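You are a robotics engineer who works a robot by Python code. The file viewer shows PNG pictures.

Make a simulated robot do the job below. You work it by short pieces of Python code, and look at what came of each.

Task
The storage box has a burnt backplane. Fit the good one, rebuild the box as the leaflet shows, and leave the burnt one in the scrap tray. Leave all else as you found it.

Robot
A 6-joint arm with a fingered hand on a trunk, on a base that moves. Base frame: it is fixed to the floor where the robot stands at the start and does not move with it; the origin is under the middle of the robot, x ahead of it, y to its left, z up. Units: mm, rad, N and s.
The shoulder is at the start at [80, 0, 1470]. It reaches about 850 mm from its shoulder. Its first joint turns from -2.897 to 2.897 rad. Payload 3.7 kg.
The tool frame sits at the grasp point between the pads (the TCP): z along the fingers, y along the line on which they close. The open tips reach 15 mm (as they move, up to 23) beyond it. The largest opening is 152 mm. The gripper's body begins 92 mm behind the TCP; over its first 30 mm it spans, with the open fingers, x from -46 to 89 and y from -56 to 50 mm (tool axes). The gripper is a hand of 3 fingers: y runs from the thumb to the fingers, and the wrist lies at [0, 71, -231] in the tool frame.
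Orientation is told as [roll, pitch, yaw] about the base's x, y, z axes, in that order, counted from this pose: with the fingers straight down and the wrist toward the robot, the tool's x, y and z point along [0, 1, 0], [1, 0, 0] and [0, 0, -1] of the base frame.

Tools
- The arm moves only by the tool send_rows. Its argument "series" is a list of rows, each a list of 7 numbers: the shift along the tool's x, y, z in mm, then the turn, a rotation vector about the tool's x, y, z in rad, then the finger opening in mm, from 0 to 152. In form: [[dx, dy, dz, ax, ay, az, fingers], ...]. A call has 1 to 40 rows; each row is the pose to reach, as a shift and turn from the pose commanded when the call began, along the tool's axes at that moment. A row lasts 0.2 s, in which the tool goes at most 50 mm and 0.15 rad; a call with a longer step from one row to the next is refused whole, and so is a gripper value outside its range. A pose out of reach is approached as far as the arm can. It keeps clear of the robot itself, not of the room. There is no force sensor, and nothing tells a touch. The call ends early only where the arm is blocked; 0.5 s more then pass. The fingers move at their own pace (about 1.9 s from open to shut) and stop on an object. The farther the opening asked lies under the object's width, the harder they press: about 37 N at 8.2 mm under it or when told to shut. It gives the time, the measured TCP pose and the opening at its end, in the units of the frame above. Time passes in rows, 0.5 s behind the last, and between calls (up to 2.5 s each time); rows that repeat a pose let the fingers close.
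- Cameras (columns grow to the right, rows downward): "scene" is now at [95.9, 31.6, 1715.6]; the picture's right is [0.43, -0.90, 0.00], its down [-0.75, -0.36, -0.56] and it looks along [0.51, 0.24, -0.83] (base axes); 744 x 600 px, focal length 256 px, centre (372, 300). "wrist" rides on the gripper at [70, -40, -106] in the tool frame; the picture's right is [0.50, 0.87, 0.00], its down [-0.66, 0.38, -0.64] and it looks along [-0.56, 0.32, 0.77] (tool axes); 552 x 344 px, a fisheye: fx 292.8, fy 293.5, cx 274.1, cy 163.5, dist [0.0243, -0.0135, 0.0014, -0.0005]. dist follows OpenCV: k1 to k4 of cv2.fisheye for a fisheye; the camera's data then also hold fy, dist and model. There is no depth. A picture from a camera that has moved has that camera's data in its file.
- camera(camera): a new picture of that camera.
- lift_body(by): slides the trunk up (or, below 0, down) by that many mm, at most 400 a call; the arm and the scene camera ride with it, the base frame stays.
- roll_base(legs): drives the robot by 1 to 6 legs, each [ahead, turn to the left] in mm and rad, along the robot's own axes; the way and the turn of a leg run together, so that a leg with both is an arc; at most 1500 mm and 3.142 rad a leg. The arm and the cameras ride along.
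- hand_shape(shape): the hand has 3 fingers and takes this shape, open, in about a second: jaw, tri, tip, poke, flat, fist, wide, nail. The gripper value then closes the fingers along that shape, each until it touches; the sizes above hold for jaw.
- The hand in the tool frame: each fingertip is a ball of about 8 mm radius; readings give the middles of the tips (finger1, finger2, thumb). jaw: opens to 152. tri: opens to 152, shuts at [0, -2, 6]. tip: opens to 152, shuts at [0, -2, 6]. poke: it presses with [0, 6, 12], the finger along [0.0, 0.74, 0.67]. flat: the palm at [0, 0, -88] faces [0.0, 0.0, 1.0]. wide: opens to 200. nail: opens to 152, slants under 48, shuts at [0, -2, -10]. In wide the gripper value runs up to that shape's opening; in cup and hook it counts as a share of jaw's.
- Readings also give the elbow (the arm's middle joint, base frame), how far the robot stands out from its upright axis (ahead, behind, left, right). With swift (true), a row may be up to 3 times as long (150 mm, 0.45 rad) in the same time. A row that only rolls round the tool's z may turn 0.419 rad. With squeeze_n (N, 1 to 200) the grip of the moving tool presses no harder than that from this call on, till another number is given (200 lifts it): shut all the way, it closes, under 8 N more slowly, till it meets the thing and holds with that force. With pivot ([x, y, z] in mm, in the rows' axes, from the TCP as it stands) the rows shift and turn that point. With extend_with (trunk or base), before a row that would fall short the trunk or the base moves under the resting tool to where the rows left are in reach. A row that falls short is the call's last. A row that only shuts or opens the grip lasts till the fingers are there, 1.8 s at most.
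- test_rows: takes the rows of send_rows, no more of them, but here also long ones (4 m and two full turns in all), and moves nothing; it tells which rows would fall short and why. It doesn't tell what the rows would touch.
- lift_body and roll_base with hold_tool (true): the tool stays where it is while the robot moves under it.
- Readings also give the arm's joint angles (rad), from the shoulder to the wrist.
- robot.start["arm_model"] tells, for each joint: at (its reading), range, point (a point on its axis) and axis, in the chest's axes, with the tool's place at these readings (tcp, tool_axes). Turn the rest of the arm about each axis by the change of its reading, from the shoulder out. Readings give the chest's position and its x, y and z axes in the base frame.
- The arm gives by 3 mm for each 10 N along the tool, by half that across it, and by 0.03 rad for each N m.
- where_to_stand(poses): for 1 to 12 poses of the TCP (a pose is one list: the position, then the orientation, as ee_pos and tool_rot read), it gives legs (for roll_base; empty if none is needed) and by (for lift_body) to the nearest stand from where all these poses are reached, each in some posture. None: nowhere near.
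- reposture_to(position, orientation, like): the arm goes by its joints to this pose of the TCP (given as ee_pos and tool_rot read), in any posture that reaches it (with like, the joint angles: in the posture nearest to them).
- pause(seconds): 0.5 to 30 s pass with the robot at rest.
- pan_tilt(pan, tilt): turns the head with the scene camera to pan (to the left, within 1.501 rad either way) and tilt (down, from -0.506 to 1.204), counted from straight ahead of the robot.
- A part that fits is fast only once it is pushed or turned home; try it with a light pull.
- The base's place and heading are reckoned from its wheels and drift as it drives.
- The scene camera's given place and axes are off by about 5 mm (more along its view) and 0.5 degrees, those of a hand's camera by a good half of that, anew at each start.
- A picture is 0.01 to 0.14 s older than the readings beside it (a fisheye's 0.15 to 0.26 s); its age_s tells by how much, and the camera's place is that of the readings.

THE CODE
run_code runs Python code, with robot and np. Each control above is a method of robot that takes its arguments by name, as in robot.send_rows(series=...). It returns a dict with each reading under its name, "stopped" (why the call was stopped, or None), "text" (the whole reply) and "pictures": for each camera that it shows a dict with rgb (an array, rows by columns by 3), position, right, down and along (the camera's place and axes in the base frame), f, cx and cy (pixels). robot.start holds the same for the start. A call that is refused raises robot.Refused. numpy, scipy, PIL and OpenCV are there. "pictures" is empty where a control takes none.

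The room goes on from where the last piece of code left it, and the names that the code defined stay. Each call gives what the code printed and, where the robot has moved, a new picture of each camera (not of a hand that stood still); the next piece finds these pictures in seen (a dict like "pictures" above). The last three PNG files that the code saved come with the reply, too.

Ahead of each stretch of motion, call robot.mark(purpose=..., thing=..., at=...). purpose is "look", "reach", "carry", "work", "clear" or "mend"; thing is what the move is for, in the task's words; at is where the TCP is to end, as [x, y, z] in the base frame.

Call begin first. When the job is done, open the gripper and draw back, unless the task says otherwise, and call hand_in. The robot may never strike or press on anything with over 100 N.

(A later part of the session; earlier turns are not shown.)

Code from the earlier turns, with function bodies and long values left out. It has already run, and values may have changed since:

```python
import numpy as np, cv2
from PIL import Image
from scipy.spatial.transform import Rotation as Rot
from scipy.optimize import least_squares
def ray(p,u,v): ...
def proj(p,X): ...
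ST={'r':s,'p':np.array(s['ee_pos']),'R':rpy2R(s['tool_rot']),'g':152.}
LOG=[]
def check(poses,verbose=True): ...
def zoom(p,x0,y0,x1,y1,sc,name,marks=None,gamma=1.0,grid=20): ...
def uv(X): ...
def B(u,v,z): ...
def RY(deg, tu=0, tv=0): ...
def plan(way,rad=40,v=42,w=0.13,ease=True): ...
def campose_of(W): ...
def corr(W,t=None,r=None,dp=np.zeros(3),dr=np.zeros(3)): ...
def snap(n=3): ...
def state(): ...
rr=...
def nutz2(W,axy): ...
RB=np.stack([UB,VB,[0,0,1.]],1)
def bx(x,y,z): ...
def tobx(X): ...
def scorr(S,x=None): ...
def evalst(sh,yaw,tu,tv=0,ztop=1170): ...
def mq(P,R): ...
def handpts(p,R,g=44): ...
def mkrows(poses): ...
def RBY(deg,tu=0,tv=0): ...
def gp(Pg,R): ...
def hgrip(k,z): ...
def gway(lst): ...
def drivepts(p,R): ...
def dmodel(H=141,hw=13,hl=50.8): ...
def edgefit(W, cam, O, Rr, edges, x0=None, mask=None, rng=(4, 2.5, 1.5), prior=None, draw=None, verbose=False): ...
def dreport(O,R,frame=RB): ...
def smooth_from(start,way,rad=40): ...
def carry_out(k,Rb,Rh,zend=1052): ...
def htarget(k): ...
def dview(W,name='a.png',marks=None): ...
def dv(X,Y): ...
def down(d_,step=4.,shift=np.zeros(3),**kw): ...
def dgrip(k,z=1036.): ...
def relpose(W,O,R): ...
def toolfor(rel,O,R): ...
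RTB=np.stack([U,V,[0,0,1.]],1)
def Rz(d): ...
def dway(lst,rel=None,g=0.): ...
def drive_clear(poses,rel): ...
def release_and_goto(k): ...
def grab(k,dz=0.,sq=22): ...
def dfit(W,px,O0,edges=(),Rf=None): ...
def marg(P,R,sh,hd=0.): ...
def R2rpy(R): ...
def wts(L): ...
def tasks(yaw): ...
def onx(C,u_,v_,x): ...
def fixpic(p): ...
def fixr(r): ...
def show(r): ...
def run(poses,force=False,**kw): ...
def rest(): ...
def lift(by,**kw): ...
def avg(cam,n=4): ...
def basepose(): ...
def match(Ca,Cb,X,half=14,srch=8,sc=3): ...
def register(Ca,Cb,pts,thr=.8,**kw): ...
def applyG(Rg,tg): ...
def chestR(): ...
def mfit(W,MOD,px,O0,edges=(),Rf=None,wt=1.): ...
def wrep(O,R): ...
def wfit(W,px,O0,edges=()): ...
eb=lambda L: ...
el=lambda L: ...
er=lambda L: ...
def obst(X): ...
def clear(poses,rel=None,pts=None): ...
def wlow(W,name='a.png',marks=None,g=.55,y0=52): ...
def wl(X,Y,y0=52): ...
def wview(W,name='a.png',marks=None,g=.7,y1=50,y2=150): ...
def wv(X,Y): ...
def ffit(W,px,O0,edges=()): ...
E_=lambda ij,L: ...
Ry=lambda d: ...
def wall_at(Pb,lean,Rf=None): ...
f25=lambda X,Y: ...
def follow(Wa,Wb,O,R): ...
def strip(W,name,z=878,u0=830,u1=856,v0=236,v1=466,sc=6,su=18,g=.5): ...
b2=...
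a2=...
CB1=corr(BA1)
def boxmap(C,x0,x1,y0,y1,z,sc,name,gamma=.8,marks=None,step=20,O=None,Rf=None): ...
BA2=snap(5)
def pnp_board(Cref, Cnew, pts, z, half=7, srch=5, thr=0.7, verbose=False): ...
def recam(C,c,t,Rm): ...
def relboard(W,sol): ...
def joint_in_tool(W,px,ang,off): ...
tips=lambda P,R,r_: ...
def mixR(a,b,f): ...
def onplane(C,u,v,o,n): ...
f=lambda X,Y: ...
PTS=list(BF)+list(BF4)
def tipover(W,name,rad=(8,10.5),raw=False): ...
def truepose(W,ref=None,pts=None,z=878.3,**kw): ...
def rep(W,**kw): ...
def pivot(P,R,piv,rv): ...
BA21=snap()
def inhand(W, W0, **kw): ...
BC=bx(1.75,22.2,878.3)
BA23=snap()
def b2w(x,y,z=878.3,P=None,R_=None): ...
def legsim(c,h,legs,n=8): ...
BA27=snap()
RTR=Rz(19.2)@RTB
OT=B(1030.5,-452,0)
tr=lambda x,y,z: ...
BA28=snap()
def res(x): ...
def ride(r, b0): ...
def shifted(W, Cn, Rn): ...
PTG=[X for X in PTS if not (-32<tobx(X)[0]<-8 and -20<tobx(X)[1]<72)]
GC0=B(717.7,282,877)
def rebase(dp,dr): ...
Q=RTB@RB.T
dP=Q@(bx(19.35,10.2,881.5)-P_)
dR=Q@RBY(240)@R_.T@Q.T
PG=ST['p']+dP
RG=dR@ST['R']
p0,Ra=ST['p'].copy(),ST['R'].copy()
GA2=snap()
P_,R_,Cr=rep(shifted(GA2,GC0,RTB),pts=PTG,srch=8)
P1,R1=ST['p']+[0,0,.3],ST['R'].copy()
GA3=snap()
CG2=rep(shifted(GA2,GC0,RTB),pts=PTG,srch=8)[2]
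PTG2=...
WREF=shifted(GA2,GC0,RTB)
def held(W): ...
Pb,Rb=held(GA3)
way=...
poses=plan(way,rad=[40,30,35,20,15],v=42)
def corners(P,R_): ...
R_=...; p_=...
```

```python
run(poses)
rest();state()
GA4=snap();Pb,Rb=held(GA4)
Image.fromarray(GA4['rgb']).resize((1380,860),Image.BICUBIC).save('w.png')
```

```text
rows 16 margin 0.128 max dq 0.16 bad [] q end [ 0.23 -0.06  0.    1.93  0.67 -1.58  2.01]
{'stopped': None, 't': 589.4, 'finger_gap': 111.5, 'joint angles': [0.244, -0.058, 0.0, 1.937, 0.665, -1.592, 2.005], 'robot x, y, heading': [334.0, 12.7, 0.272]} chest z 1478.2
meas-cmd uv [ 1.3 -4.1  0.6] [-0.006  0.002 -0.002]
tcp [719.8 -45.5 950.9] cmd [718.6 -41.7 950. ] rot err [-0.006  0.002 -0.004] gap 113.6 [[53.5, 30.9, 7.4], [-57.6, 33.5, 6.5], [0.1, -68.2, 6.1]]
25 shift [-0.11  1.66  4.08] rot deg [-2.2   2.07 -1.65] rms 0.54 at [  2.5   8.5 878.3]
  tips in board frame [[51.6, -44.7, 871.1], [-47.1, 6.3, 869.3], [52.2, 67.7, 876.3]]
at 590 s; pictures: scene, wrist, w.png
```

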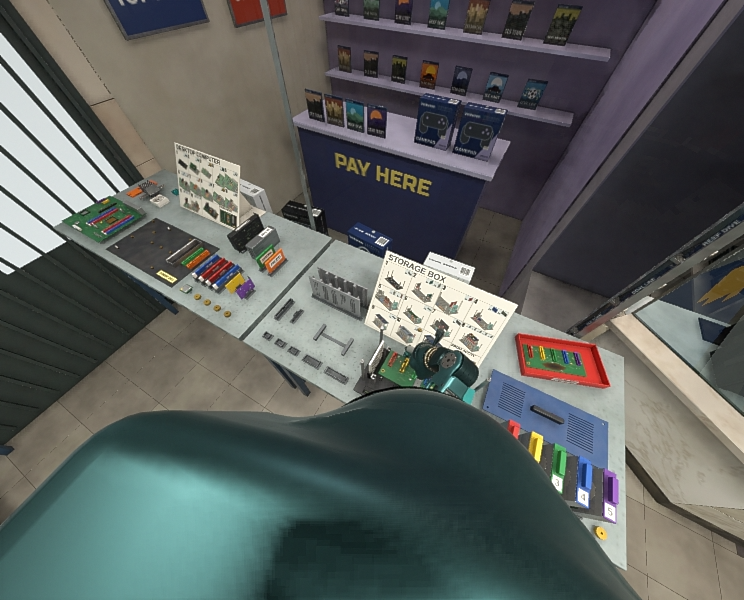

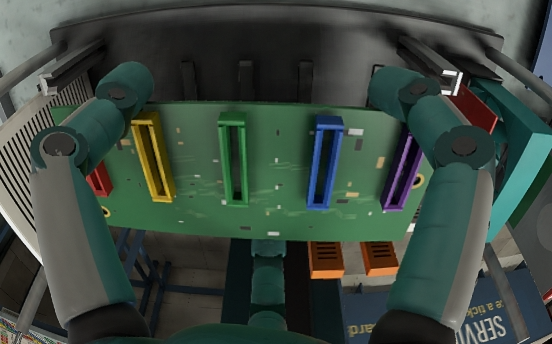

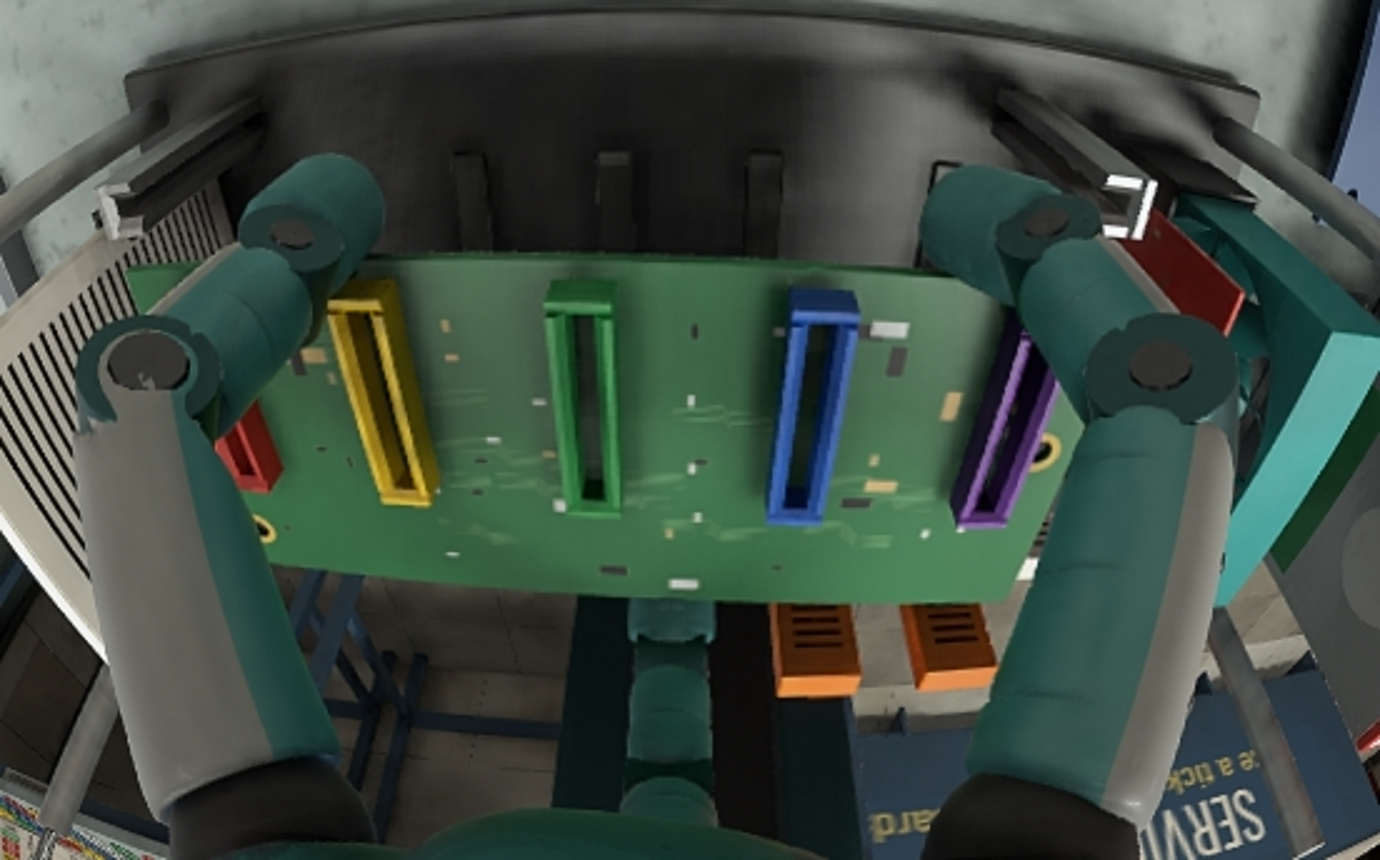

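```python
from scipy.ndimage import map_coordinates,gaussian_filter
def grayf(C):
    if '_g' not in C or C['_gid']!=id(C['rgb']):
        C['_g']=np.log(cv2.cvtColor(C['rgb'],cv2.COLOR_RGB2GRAY).astype(np.float32)+12);C['_gid']=id(C['rgb'])
    return C['_g']
def samp(C,Xs):
    q=proj(C,Xs.reshape(-1,3));return map_coordinates(grayf(C),[q[:,1],q[:,0]],order=1,mode='nearest').reshape(Xs.shape[:-1])
def patchgrid(X,cam,h=6,step=1.):
    d=X-cam['position'];L=np.linalg.norm(d);d/=L;e1=np.cross(d,cam['down']);e1/=np.linalg.norm(e1);e2=np.cross(d,e1);s=L/cam['f']*step
    i,j=np.mgrid[-h:h+1,-h:h+1];return X+s*(j[...,None]*e1+i[...,None]*e2),e1*s,e2*s
def ncc(a,b):
    a=a-a.mean();b=b-b.mean();return float((a*b).sum()/np.sqrt((a*a).sum()*(b*b).sum()+1e-12))
def handmask(W):
    r_=W['rgb'].astype(int);m=((r_[...,1]>r_[...,0]+12)&(r_[...,2]>r_[...,0]+6)&(r_[...,1]>=r_[...,2]-4))|((r_[...,1]>r_[...,0]+15)&(r_[...,1]>r_[...,2]+10))
    return cv2.dilate(m.astype(np.uint8),np.ones((9,9)))
def landmarks(ref,others,zmin=865,n=400,need=2):
    g=grayf(ref);m=(1-handmask(ref))*255;m[:10]=m[-10:]=0;m[:,:10]=m[:,-10:]=0
    cs=cv2.goodFeaturesToTrack(g,n,0.01,6,mask=m.astype(np.uint8),blockSize=5)[:,0];out=[]
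    for u,v in cs:
        d=ray(ref,u,v);ts=np.arange(70,300,2.);sc=[]
        def score(t):
            G,_,_=patchgrid(ref['position']+d*t,ref);a=samp(ref,G);return sorted([ncc(a,samp(o,G)) for o in others])[::-1]
        for t in ts:
            X=ref['position']+d*t;sc.append(np.mean(score(t)[:need]) if X[2]>zmin else -1)
        k=int(np.argmax(sc))
        if sc[k]<.9: continue
        tf=ts[k]+np.arange(-2,2.1,.5);s2=[np.mean(score(t)[:need]) for t in tf];t=tf[int(np.argmax(s2))]
        wide=np.array(sc)[np.abs(ts-t)>12].max()
        if wide<max(s2)-.05: out.append((ref['position']+d*t,max(s2),(u,v)))
    return out
REG={nm:rep(globals()[nm])[2] for nm in ['BA1','BA2','BA4','BA9','BA12','BA15']}
LM=landmarks(REG['BA2'],[REG[k] for k in ('BA1','BA9','BA12')])
LM=[l for l in LM if not(-46<tobx(l[0])[0]<49 and -81<tobx(l[0])[1]<125 and l[0][2]<892)]
print(len(LM));print([tobx(l[0]).round().tolist() for l in LM])
zoom(BA2,0,0,552,344,2.5,'a.png',marks=[l[2] for l in LM],grid=0,gamma=.7)
```

```text
33 shift [0. 0. 0.] rot deg [-0. -0.  0.] rms 0.0 at [  4.4  12.2 878.3]
cmd [ 21.   20.3 935. ] true-cmd [ 0.8 -0.   1. ] meas-cmd [ 1.3 -0.2 -0.1] rot [ 0.008 -0.     0.   ]
     tips [[62.2, -48.9, 929.2], [-58.0, 20.2, 929.2], [61.1, 88.4, 930.0]]
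30 shift [-0.19  0.2  -1.56] rot deg [-0.1  -0.12  0.1 ] rms 0.14 at [  3.2  15.1 878.3]
cmd [ 20.3  22.  883.3] true-cmd [-0.5  1.4  3.4] meas-cmd [ 1.1 -0.1  1.1] rot [ 0.004 -0.002 -0.001]
     tips [[60.1, -45.9, 880.2], [-60.0, 23.4, 879.7], [59.2, 91.4, 880.4]]
25 shift [-1.5  -1.37 -0.72] rot deg [-0.12 -0.   -0.23] rms 0.17 at [  0.2  17.5 878.3]
cmd [ 18.   22.  892.1] true-cmd [0.8 2.  1.7] meas-cmd [1.3 0.5 0.7] rot [0.008 0.001 0.01 ]
     tips [[49.2, -26.4, 887.7], [-41.0, 23.4, 887.8], [48.8, 76.8, 887.9]]
14 shift [ 0.7  -1.78 -0.49] rot deg [-0.46 -0.09  0.22] rms 0.23 at [ 16.9  16.6 878.3]
cmd [  0.2  19.8 903. ] true-cmd [-0.6  2.5  0. ] meas-cmd [ 0.1  2.5 -1.7] rot [ 0.013  0.002 -0.002]
     tips [[7.0, 8.7, 898.8], [-16.3, 21.3, 899.2], [8.6, 38.5, 898.2]]
27 shift [ 0.19 -1.42 -0.74] rot deg [-0.24 -0.05  0.14] rms 0.25 at [ -2.   14.9 878.3]
cmd [  7.5  20.3 888.9] true-cmd [0.2 2.4 4.2] meas-cmd [2.  0.6 3.1] rot [0.009 0.008 0.001]
     tips [[42.6, -34.7, 889.5], [-57.3, 22.8, 881.9], [42.0, 80.1, 889.8]]
30 shift [-1.38 -1.68 -0.94] rot deg [-0.25 -0.08  0.09] rms 0.16 at [  2.7  10.6 878.3]
cmd [ 18.5  19.9 889.8] true-cmd [0.4 1.8 2. ] meas-cmd [0.7 0.9 1.3] rot [ 0.008  0.006 -0.002]
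     tips [[55.2, -41.0, 887.7], [-53.3, 22.3, 881.6], [54.2, 85.0, 887.6]]
63
[[-95.0, -2.0, 910.0], [-100.0, 68.0, 874.0], [-76.0, -0.0, 913.0], [-141.0, -36.0, 865.0], [-95.0, -67.0, 881.0], [-82.0, -50.0, 884.0], [-78.0, -52.0, 882.0], [-104.0, -24.0, 871.0], [-82.0, -32.0, 934.0], [-80.0, -53.0, 872.0], [-79.0, -25.0, 872.0], [-82.0, -33.0, 924.0], [-82.0, -31.0, 920.0], [-78.0, 53.0, 871.0], [-78.0, -5.0, 872.0], [-79.0, 70.0, 871.0], [-78.0, -4.0, 881.0], [-82.0, -66.0, 870.0], [-30.0, 151.0, 973.0], [-144.0, -25.0, 865.0], [-16.0, 152.0, 956.0], [-23.0, 152.0, 968.0], [-13.0, 152.0, 952.0], [-30.0, 152.0, 968.0], [56.0, -83.0, 910.0], [77.0, 163.0, 868.0], [-22.0, 151.0, 965.0], [56.0, -83.0, 900.0], [-26.0, 152.0, 960.0], [-35.0, 151.0, 970.0], [19.0, 154.0, 913.0], [-79.0, -34.0, 883.0], [58.0, 122.0, 909.0], [2.0, 153.0, 926.0], [56.0, -82.0, 907.0], [65.0, 164.0, 869.0], [-21.0, 152.0, 956.0], [-102.0, -23.0, 866.0], [57.0, -82.0, 896.0], [-4.0, 153.0, 934.0], [20.0, 153.0, 921.0], [82.0, -48.0, 936.0], [56.0, -82.0, 890.0], [58.0, 122.0, 892.0], [9.0, 154.0, 926.0], [-20.0, 153.0, 947.0], [24.0, 154.0, 912.0], [58.0, 122.0, 902.0], [0.0, 153.0, 930.0], [6.0, 154.0, 921.0], [-12.0, 152.0, 943.0], [-16.0, 153.0, 939.0], [-78.0, 4.0, 911.0], [67.0, -76.0, 874.0], [10.0, 154.0, 916.0], [2.0, 153.0, 939.0], [10.0, 154.0, 921.0], [-78.0, -41.0, 874.0], [-79.0, 118.0, 873.0], [-30.0, 153.0, 947.0], [-34.0, 152.0, 963.0], [58.0, 123.0, 897.0], [19.0, 155.0, 909.0]]
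at 590 s; pictures: a.png
```

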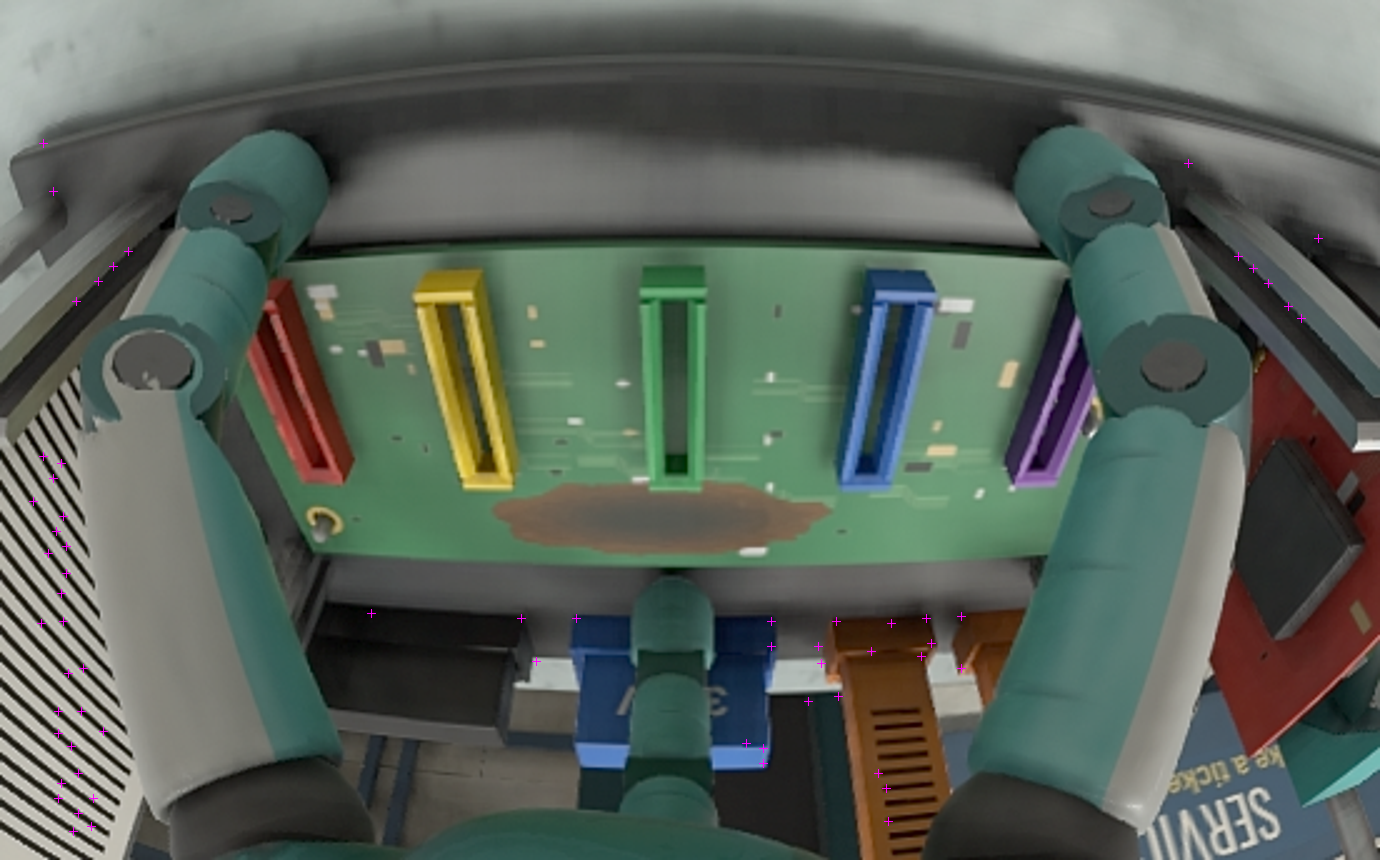

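```python
def movecam(C,x,c):
    Q=Rot.from_rotvec(RB@x[3:]/100).as_matrix();w=dict(C);w['position']=c+RB@x[:3]+Q@(C['position']-c)
    for k_ in ('right','down','along'): w[k_]=Q@C[k_]
    return w
def blurred(C,s):
    w=dict(C);g=grayf(C);w['_g']=gaussian_filter(g,s) if s else g;w['_gid']=id(C['rgb']);return w
def boxfit(W,refs,x0=None,verbose=True,rotw=1.,extra=None):
    # refs: list of (registered view, 3d points); gives the true tool pose in the box's frame
    C=corr(W);grayf(C);pc,Rc=campose_of(W);hm=handmask(W)|(0 if extra is None else extra);items=[]
    for ref,Xs in refs:
        for X in Xs:
            q=proj(C,X)[0]
            if 9<q[0]<543 and 9<q[1]<335 and not hm[int(q[1]),int(q[0])]: items.append((ref,patchgrid(X,ref,h=5)[0],X))
    x=np.zeros(6) if x0 is None else np.array(x0,float);nz=lambda a:(a-a.mean((1,2),keepdims=True))/(np.sqrt(a.var((1,2),keepdims=True))+.02)
    G=np.array([i[1] for i in items]);keep=np.ones(len(G),bool)
    for s in (2.5,1.2,.6,.6):
        rb={id(r_):blurred(r_,s) for r_,_ in refs};A=nz(np.array([samp(rb[id(i[0])],i[1]) for i in items]));Cb=blurred(C,s)
        def f_(x):
            e=(nz(samp(movecam(Cb,x,pc),G))-A).reshape(len(G),-1)/11;n2=(e*e).sum(1,keepdims=True)
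            return np.r_[(e/np.sqrt(1+n2/.25))[keep].ravel(),x[:3]*.02,x[3:]*.1*rotw]
        x=least_squares(f_,x,diff_step=None,x_scale=1.,max_nfev=25,method='trf',jac=lambda x:np.stack([(f_(x+.05*e_)-f_(x-.05*e_))/.1 for e_ in np.eye(6)],1)).x
        e=(nz(samp(movecam(Cb,x,pc),G))-A).reshape(len(G),-1)/11;n2=(e*e).sum(1)
        if s<1: keep=n2<.45
    Q=Rot.from_rotvec(RB@x[3:]/100).as_matrix();P_,R_=pc+RB@x[:3],Q@Rc
    if verbose: print('boxfit',keep.sum(),'/',len(G),'corr',x.round(2),'true',tobx(P_),'true-cmd',(RB.T@(P_-W['cmd'][0])).round(1),'rot-cmd',(RB.T@Rot.from_matrix(R_@W['cmd'][1].T).as_rotvec()).round(3))
    return P_,R_,movecam(C,x,pc)
def okpt(X):
    x,y,z=tobx(X);return x>-110 and not(y>145 and z>880) and not (x>70 and z>880)
edge=[bx(81,y,870.5) for y in range(-90,131,20)]
LM2=[l[0] for l in LM if okpt(l[0])]+edge
LM1=[l[0] for l in landmarks(REG['BA1'],[REG[k] for k in ('BA2','BA9','BA12','BA4')]) if okpt(l[0]) and not(-46<tobx(l[0])[0]<49 and -81<tobx(l[0])[1]<125 and l[0][2]<892)]+edge
print(len(LM2),len(LM1));print([tobx(l).round().tolist() for l in LM1[:-12]])
for nm in ('BA15','BA13','BA14','BA16'):
    Pt,Rt_,_=truepose(globals()[nm],thr=.75)
    for refs in ([(REG['BA2'],LM2)],[(REG['BA1'],LM1)]):
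        P_,R_,_=boxfit(globals()[nm],refs,verbose=False);print(nm,(RB.T@(P_-Pt)).round(2),(RB.T@Rot.from_matrix(R_@Rt_.T).as_rotvec()).round(4))
P4,R4,C4=boxfit(GA4,[(REG['BA1'],LM1)]);boxfit(BA23,[(REG['BA1'],LM1)]);
```

```text
46 37
[[-96.0, -2.0, 910.0], [-75.0, 132.0, 874.0], [-104.0, -23.0, 872.0], [-96.0, 47.0, 913.0], [51.0, 175.0, 872.0], [-81.0, -51.0, 881.0], [-82.0, 73.0, 904.0], [75.0, 174.0, 870.0], [-83.0, -32.0, 942.0], [-81.0, -54.0, 871.0], [-83.0, -33.0, 921.0], [-80.0, -25.0, 872.0], [-83.0, -47.0, 912.0], [-82.0, -47.0, 904.0], [-79.0, -6.0, 871.0], [61.0, 161.0, 870.0], [-81.0, -66.0, 871.0], [63.0, -69.0, 869.0], [63.0, 175.0, 873.0], [58.0, 161.0, 872.0], [-78.0, 118.0, 905.0], [63.0, 171.0, 869.0], [78.0, 164.0, 872.0], [-3.0, -2.0, 1007.0], [-32.0, 144.0, 871.0]]
30 shift [-1.38 -1.68 -0.94] rot deg [-0.25 -0.08  0.09] rms 0.16 at [  2.7  10.6 878.3]
BA15 [0.07 0.05 0.12] [-0.002 -0.003 -0.   ]
BA15 [0.01 0.05 0.27] [-0.    -0.006  0.001]
27 shift [-0.8  -1.51 -0.72] rot deg [-0.25 -0.12  0.05] rms 0.18 at [ -2.   14.9 878.3]
BA13 [-0.13 -0.72  0.19] [ 0.    -0.005 -0.003]
BA13 [ 0.6   0.05 -0.12] [-0.     0.003  0.002]
22 shift [-0.15 -0.79 -1.94] rot deg [-0.26 -0.01  0.42] rms 0.17 at [ -6.4  11.6 878.3]
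BA14 [ 0.03 -0.34  0.27] [ 0.    -0.006 -0.002]
BA14 [0.7  0.38 0.  ] [-0.     0.003  0.002]
24 shift [-0.41 -2.1  -0.96] rot deg [-0.14  0.16 -0.25] rms 0.2 at [ -4.3   6.8 878.3]
BA16 [-0.4  -0.01 -0.09] [-0.002  0.003 -0.005]
BA16 [-0.51 -0.14  0.08] [ 0.001  0.    -0.005]
boxfit 11 / 11 corr [ 0.27 -0.31  1.71  0.11 -0.21 -0.12] true [ 19.4   4.8 953.6] true-cmd [ 0.4 -3.3  3.6] rot-cmd [-0.005 -0.002 -0.006]
boxfit 13 / 14 corr [ 0.54 -0.83  1.05  0.46 -0.59 -0.55] true [ 19.1   9.2 946.6] true-cmd [-0.5  1.   1.7] rot-cmd [ 0.007 -0.01  -0.001]
at 590 s; pictures: none, as the robot has not moved
```

```python
def held(W,it=2):
    w=dict(W)
    for k_ in ('position','right','down','along','cmd','read'): w[k_]=WREF[k_]
    C_=corr(w);pc,Rc=campose_of(w)
    for i in range(it):
        c,t,Rm=pnp_board(CG2,C_,PTG2,878.3,thr=.8,srch=10 if i==0 else 4)
        C_=recam(C_,c,t,Rm);pc=Rm.T@(pc-c-t)+c;Rc=Rm.T@Rc
    print('  tips in board frame',[tobx(pc+Rc@np.array(t_)).tolist() for t_ in W['tips']],'tool',tobx(pc),np.degrees(RB.T@Rot.from_matrix(Rc@RBY(240).T).as_rotvec()).round(2));return pc,Rc
Pb,Rb=held(GA4)
HL,HR=bx(-28.5,111.5,877.5),bx(7.5,-70.8,877.5)
# the holes of the seated board, refined in the reference view
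boxmap(CB1,-45,25,95,128,878.3,10,'h1.png',step=5,marks=[(-28.5,111.5)]);boxmap(CB1,-20,30,-85,-55,878.3,10,'h2.png',step=5,marks=[(7.5,-70.8)])
def holes(P,R_): return [P+R_@Rb.T@(h_-Pb) for h_ in (HL,HR)]
Rl=RBY(240);yawb=Rot.from_matrix(Rb@Rl.T).as_rotvec()[2];Rsq=Rz(np.degrees(yawb))@Rl
def tcp_for(R_,z):
    h_=holes(np.zeros(3),R_)[0];return np.r_[(HL-h_)[:2],z]
print(tobx(tcp_for(Rsq,897)),[tobx(h_) for h_ in holes(tcp_for(Rsq,897),Rsq)],tobx(tcp_for(Rl,897)),[tobx(h_) for h_ in holes(tcp_for(Rl,887.5),Rl)])
a=Image.open('h1.png');b=Image.open('h2.png');o=Image.new('RGB',(a.width+b.width,a.height));o.paste(a,(0,0));o.paste(b,(a.width,0));o.save('h1.png')
import os;os.remove('h2.png')
```

```text
25 shift [-0.11  1.66  4.08] rot deg [-2.2   2.07 -1.65] rms 0.54 at [  2.5   8.5 878.3]
30 shift [-0.04  0.01 -0.06] rot deg [ 0.03 -0.05 -0.01] rms 0.5 at [ -0.1   2.7 878.3]
  tips in board frame [[51.7, -44.7, 871.1], [-47.0, 6.3, 869.4], [52.2, 67.7, 876.2]] tool [ 19.2   7.8 878.9] [ 1.92 -2.52  1.34]
[ 19.3   7.9 897. ] [array([-28.5, 111.5, 894.2]), array([  7.6, -70.7, 898.8])] [ 16.9   6.8 897. ] [array([-28.5, 111.5, 884.7]), array([  3.3, -71.5, 889.3])]
at 590 s; pictures: h1.png
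```

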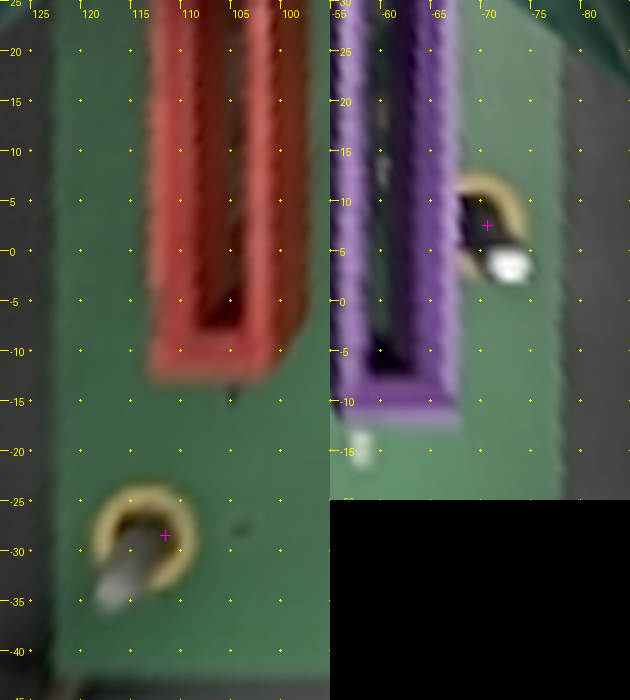

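```python
HL,HR=bx(-28.7,113.5,877.5),bx(7.7,-68.8,877.5);PL,PR=bx(-28.7,112.8,877.5),bx(7.6,-69.4,877.5)
def tcp_for(R_,z):
    h_=holes(np.zeros(3),R_)[0];return np.r_[(PL-h_)[:2],z]
rebase(RB@np.array([.5,-3.4,1.2]),RB@np.array([-.005,0,-.005]))
Pt=tcp_for(Rsq,892);p0,Ra=ST['p'].copy(),ST['R'].copy();o_=RB@np.array([-1.2,0,0])
poses=[(np.r_[(p0+(Pt+o_*k_-p0)*f_)[:2],z],mixR(Ra,Rsq,f_),112) for z,f_,k_ in [(948,.6,1),(941,1,1),(930,1,1),(917,1,1),(904,1,.5),(895,1,0),(892,1,0)]]
robot.mark(purpose='carry',thing='good backplane',at=[float(v) for v in Pt-[0,0,4.5]])
run(poses)
rest();state()
GA5=snap();Pb,Rb=held(GA5)
P5,R5,C5=boxfit(GA5,[(REG['BA2'],LM2),(REG['BA1'],LM1)])
print('holes - pins',[(RB.T@(h_-p_)).round(1) for h_,p_ in zip(holes(P5,R5),(PL,PR))],'tips',[tobx(P5+R5@np.array(t_)).tolist() for t_ in GA5['tips']])
Image.fromarray(GA5['rgb']).resize((1380,860),Image.BICUBIC).save('w.png')
```

```text
rows 7 margin 0.423 max dq 0.05 bad [] q end [ 0.22 -0.06  0.    1.71  0.66 -1.42  1.89]
{'stopped': None, 't': 591.8, 'finger_gap': 112.1, 'joint angles': [0.22, -0.066, 0.0, 1.721, 0.661, -1.414, 1.885], 'robot x, y, heading': [334.0, 12.7, 0.272]} chest z 1478.2
meas-cmd uv [-1.   2.1 -0.6] [ 0.001 -0.005 -0.   ]
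tcp [717.7 -40.4 891.4] cmd [718.9 -42.5 892. ] rot err [ 0.001 -0.005 -0.   ] gap 114.0 [[53.2, 30.7, 7.0], [-56.8, 32.7, 6.2], [-0.5, -68.8, 7.1]]
28 shift [-0.1   1.69  4.61] rot deg [-1.93  2.67 -1.64] rms 0.23 at [  1.1  -1.4 878.3]
29 shift [-0.06  0.02 -0.08] rot deg [-0.01 -0.01 -0.03] rms 0.13 at [  1.    1.4 878.3]
  tips in board frame [[51.3, -44.4, 872.1], [-46.1, 6.6, 869.1], [51.8, 68.6, 875.5]] tool [ 19.    7.8 879. ] [ 1.69 -3.16  1.34]
boxfit 50 / 53 corr [ 0.01  0.05  0.06  0.29 -0.05 -0.11] true [ 18.4   9.9 892.6] true-cmd [-0.9  2.8  0.6] rot-cmd [ 0.004 -0.009 -0.003]
holes - pins [array([-0.3,  2.9, 13.1]), array([-0.7,  2.7, 16.2])] tips [[50.3, -42.6, 885.7], [-47.1, 8.7, 885.9], [51.2, 70.5, 886.1]]
at 592 s; pictures: scene, wrist, w.png
```

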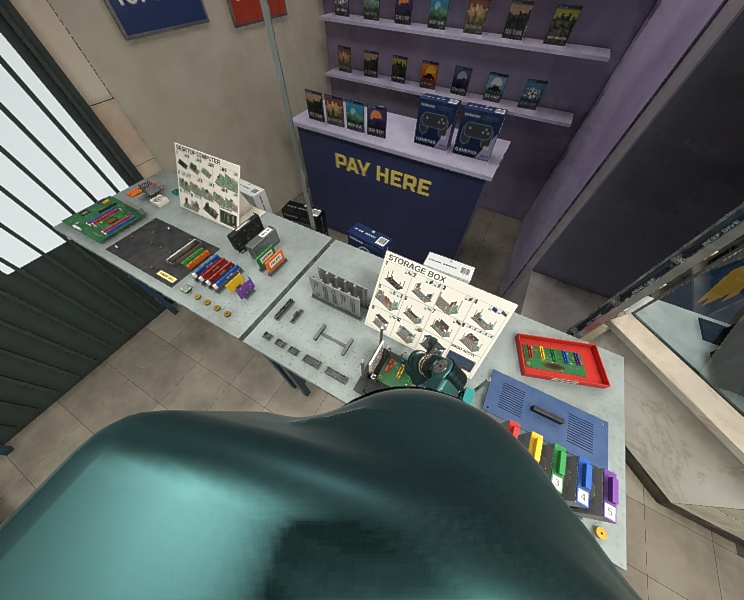

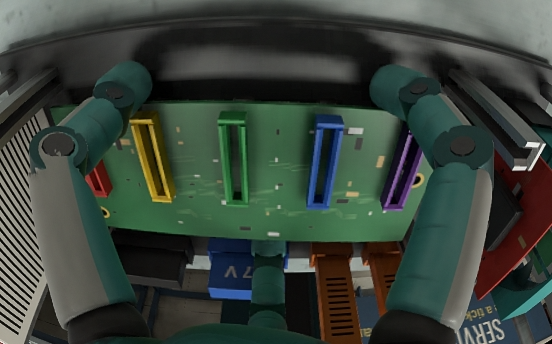

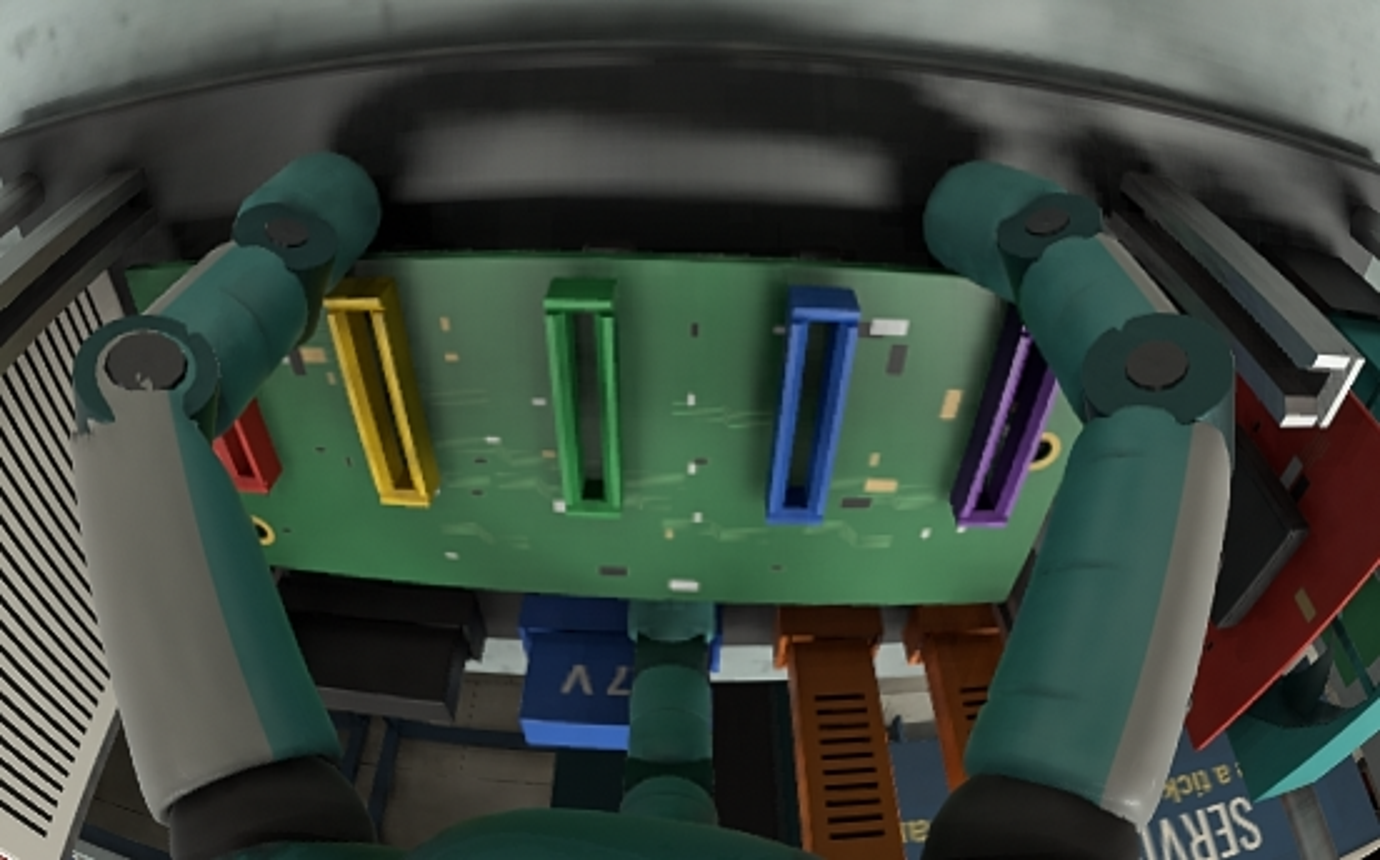

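```python
rr=[r_ for r_ in LOG if abs(r_['t']-560.5)<.2][0];Wb=dict(rr['pictures']['wrist']);Wb['tips']=rr['fingertips']
Gi=lambda W:W
p_,R_=campose_of(Wb);print(uv(p_),rr['fingertips'])
a=boxmap(corr(Wb),-90,90,-150,150,877.5,3.5,None,O=OT,Rf=RTR,step=10);a2=boxmap(corr(Wb),-90,90,-150,150,888,3.5,None,O=OT,Rf=RTR,step=10)
b=boxmap(corr(BA28),-90,90,-150,150,863.6,3.5,None,O=OT,Rf=RTR,step=10);b2=boxmap(corr(BA28),-90,90,-150,150,888,3.5,None,O=OT,Rf=RTR,step=10)
Image.fromarray(np.vstack([np.hstack([a,a2]),np.hstack([b,b2])])).save('a.png')
RTRi=RTR
Wb['cmd']=(p_,R_);Wb['read']=rr
for W_,z_ in ((Wb,877.5),(BA28,863.6)):
    w=shifted(W_,tr(4,12,z_),RTR);c,t,Rm=pnp_board(CB1,corr(w),PTS,878.3,thr=.7,srch=12)
    print('   centre',(RB.T@(c+t+Rm@(BC-c)-BC)).round(1))
```

```text
Traceback (most recent call last):
  File "code252", line 1, in <module>
    rr=[r_ for r_ in LOG if abs(r_['t']-560.5)<.2][0];Wb=dict(rr['pictures']['wrist']);Wb['tips']=rr['fingertips']
                                                              ~~~~~~~~~~~~~~^^^^^^^^^
KeyError: 'wrist'
at 592 s; pictures: none, as the robot has not moved
```

```python
w=shifted(BA28,tr(5,12.6,863.6),Rz(19.95)@RTB);C_=corr(w)
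for i in range(2):
    c,t,Rm=pnp_board(CB1,C_,PTS,878.3,thr=.7,srch=10 if i==0 else 4);print('   centre',(RB.T@(c+t+Rm@(BC-c)-BC)).round(1));C_=recam(C_,c,t,Rm)
a=boxmap(corr(BA27),-90,90,-150,150,888,3.5,None,O=OT,Rf=RTR,step=10);b=boxmap(corr(BA28),-90,90,-150,150,888,3.5,None,O=OT,Rf=RTR,step=10)
Image.fromarray(np.vstack([a,b])).save('a.png')
```

```text
32 shift [-0.05 -0.4   0.28] rot deg [-0.25 -0.37 -1.51] rms 1.99 at [  4.6  10.1 878.3]
   centre [ 0.3 -0.3  0.2]
32 shift [-0.01  0.    0.01] rot deg [ 0.04  0.08 -0.01] rms 0.22 at [  4.6  10.1 878.3]
   centre [-0.  0.  0.]
at 592 s; pictures: a.png
```

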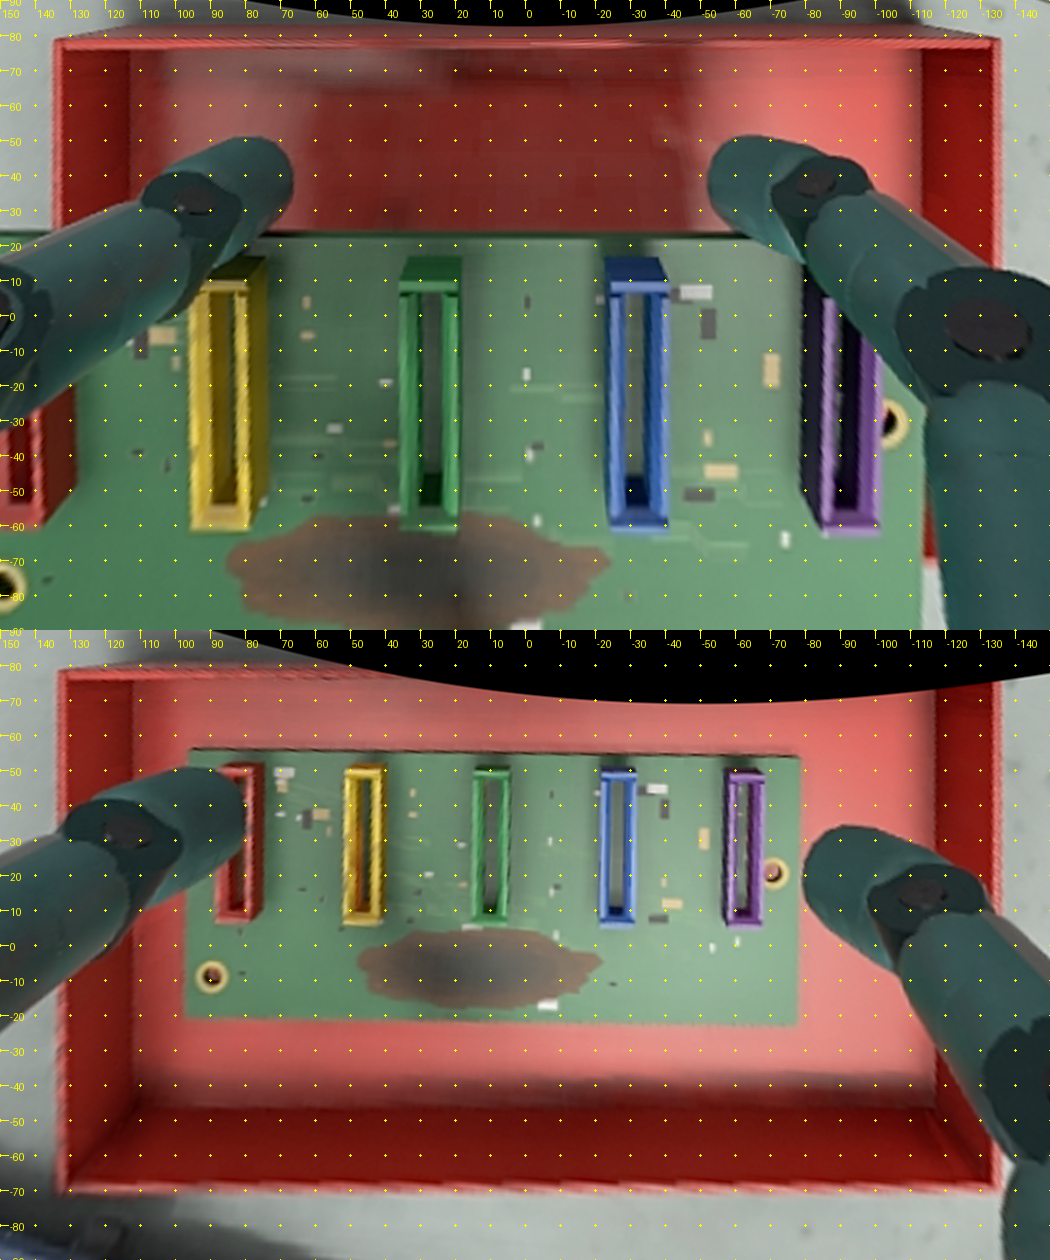

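```python
Rwant=Rz(.3)@RBY(240)@Rot.from_matrix(np.eye(3)).as_matrix()
Rwant=Rz(.3)@Rz(-1.34+np.degrees(.003))@R5   # same lean as now, yaw square to the box
Pw=tcp_for(Rwant,P5[2]-3.9)+RB@np.array([.8,0,0])
Pc=ST['p']+(Pw-P5);Rc_=Rwant@R5.T@ST['R'];print(tobx(Pw),tobx(Pc),np.degrees(RB.T@Rot.from_matrix(Rwant@RBY(240).T).as_rotvec()).round(2))
p0,Ra=ST['p'].copy(),ST['R'].copy()
run([(p0+(Pc-p0)*.55,mixR(Ra,Rc_,.55),112),(Pc,Rc_,112),(Pc,Rc_,118),(Pc,Rc_,118)])
rest();state()
GA6=snap();Pb,Rb=held(GA6)
REFS=[(REG['BA2'],LM2),(REG['BA1'],LM1)]
P6,R6,C6_=boxfit(GA6,REFS)
print('holes - pins',[(RB.T@(h_-p_)).round(1) for h_,p_ in zip(holes(P6,R6),(PL,PR))],'tips',[tobx(P6+R6@np.array(t_)).tolist() for t_ in GA6['tips']])
Image.fromarray(GA6['rgb']).resize((1380,860),Image.BICUBIC).save('w.png')
```

```text
[ 18.    6.3 888.7] [ 18.9   3.6 888.1] [ 0.22 -0.5   0.32]
rows 4 margin 0.593 max dq 0.01 bad [] q end [ 0.23 -0.06  0.    1.7   0.66 -1.41  1.88]
{'stopped': None, 't': 593.9, 'finger_gap': 117.7, 'joint angles': [0.237, -0.063, 0.0, 1.703, 0.67, -1.412, 1.871], 'robot x, y, heading': [334.0, 12.7, 0.272]} chest z 1478.2
meas-cmd uv [0.4 2.4 0. ] [ 0.01  -0.002  0.009]
tcp [718.8 -43.8 888.1] cmd [718.4 -46.2 888.1] rot err [ 0.01  -0.002  0.009] gap 117.6 [[58.0, 33.8, 5.4], [-59.7, 34.5, 6.1], [-0.1, -67.1, 6.1]]
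28 shift [ 0.67  2.2  -1.82] rot deg [-0.58  6.96 -0.91] rms 0.4 at [  0.9  -0.6 878.3]
29 shift [ 0.    0.01 -0.04] rot deg [ 0.   -0.07  0.01] rms 0.36 at [  0.3  -2.6 878.3]
  tips in board frame [[51.8, -50.9, 884.9], [-50.2, 6.3, 871.4], [50.8, 65.5, 884.9]] tool [ 17.4   7.  886.3] [ 0.34 -7.39  0.57]
boxfit 52 / 55 corr [ 1.34 -0.36  1.14  0.38  0.17 -0.31] true [ 18.    6.  889.1] true-cmd [-0.9  2.4  1. ] rot-cmd [ 0.011 -0.004  0.003]
holes - pins [array([-0.4, -0.4,  9.1]), array([-0.2, -0.4,  3.7])] tips [[52.0, -51.9, 883.1], [-51.0, 5.2, 882.7], [50.8, 64.6, 883.7]]
at 594 s; pictures: scene, wrist, w.png
```

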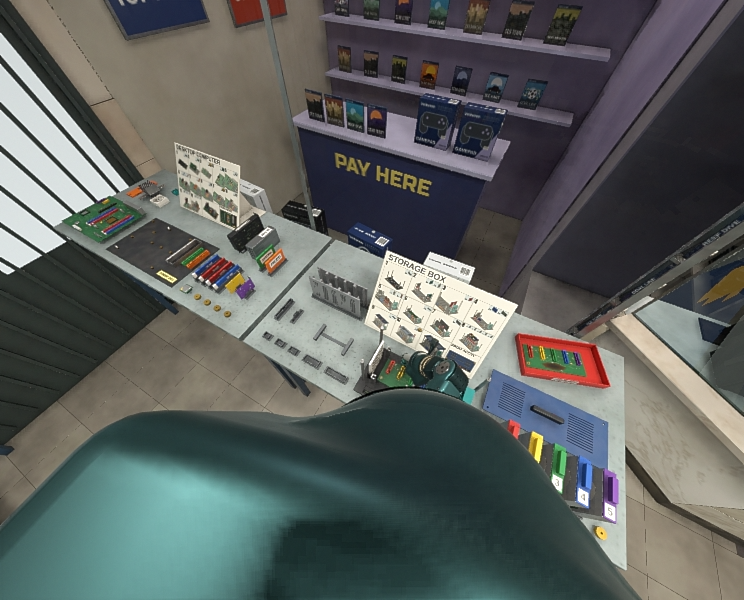

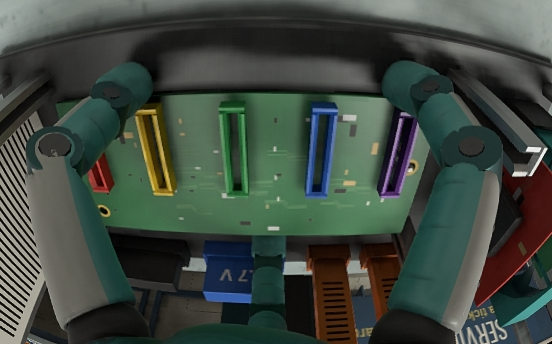

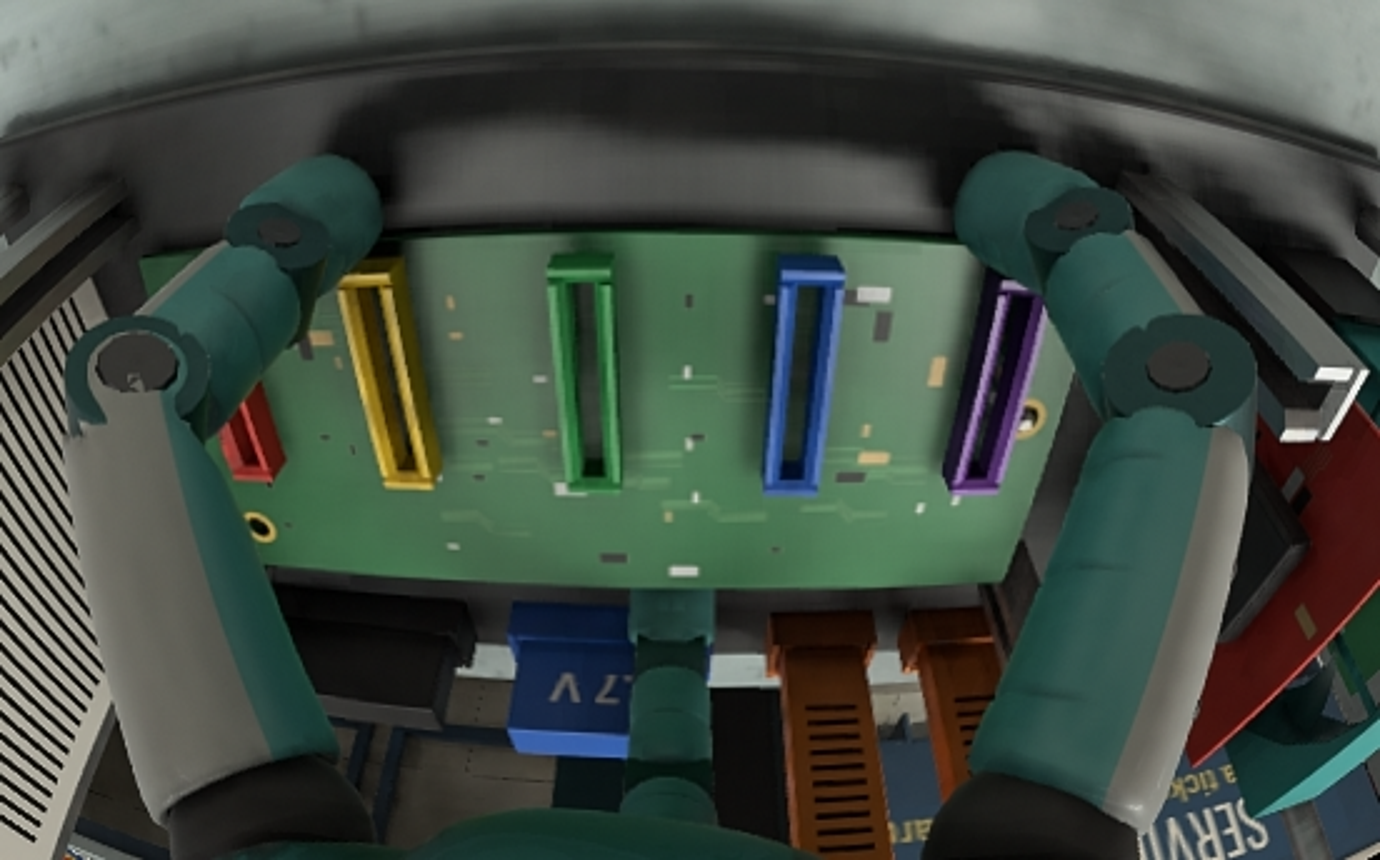

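```python
P1,R1=ST['p'].copy(),ST['R'].copy()
run([(P1,R1,122),(P1,R1,126),(P1,R1,132)])
rest();state()
GA7=snap();Pb,Rb=held(GA7)
P7,R7,C7_=boxfit(GA7,REFS)
print('holes - pins',[(RB.T@(h_-p_)).round(1) for h_,p_ in zip(holes(P7,R7),(PL,PR))],'tips',[tobx(P7+R7@np.array(t_)).tolist() for t_ in GA7['tips']])
print('corners',[tobx(c_).tolist() for c_ in corners(P7,R7)])
Image.fromarray(GA7['rgb']).resize((1380,860),Image.BICUBIC).save('w.png')
```

```text
rows 3 margin 0.599 max dq 0.01 bad [] q end [ 0.23 -0.06  0.    1.7   0.66 -1.41  1.88]
{'stopped': None, 't': 595.9, 'finger_gap': 128.7, 'joint angles': [0.237, -0.063, 0.0, 1.703, 0.67, -1.414, 1.873], 'robot x, y, heading': [334.0, 12.7, 0.272]} chest z 1478.2
meas-cmd uv [0.5 2.3 0.1] [ 0.008 -0.     0.009]
tcp [718.9 -43.8 888.2] cmd [718.4 -46.2 888.1] rot err [ 0.008 -0.     0.009] gap 128.7 [[64.0, 37.1, 5.9], [-64.1, 36.8, 6.3], [0.2, -73.8, 6.2]]
28 shift [ 0.64  2.29 -6.84] rot deg [-0.61 -0.56 -1.1 ] rms 0.19 at [  5.3  -2.  878.3]
32 shift [-0.08  0.01 -0.08] rot deg [-0.08  0.05  0.09] rms 0.27 at [  1.1   5.9 878.3]
  tips in board frame [[56.1, -56.8, 882.9], [-55.5, 6.1, 883.0], [54.7, 71.1, 883.5]] tool [ 18.4   6.8 889.2] [0.43 0.01 0.7 ]
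boxfit 47 / 52 corr [ 1.4  -0.24  1.14  0.29  0.06 -0.29] true [ 18.1   6.  889.2] true-cmd [-0.8  2.5  1.1] rot-cmd [ 0.01  -0.004  0.004]
holes - pins [array([-0.3, -0. ,  0. ]), array([-0.2, -0.1, -0.3])] tips [[55.7, -57.6, 882.8], [-55.8, 5.4, 882.6], [54.4, 70.3, 883.8]]
corners [[-42.8, -78.5, 876.2], [-42.8, 121.5, 876.7], [45.6, -78.5, 876.5], [45.6, 121.5, 877.1]]
at 596 s; pictures: scene, wrist, w.png
```

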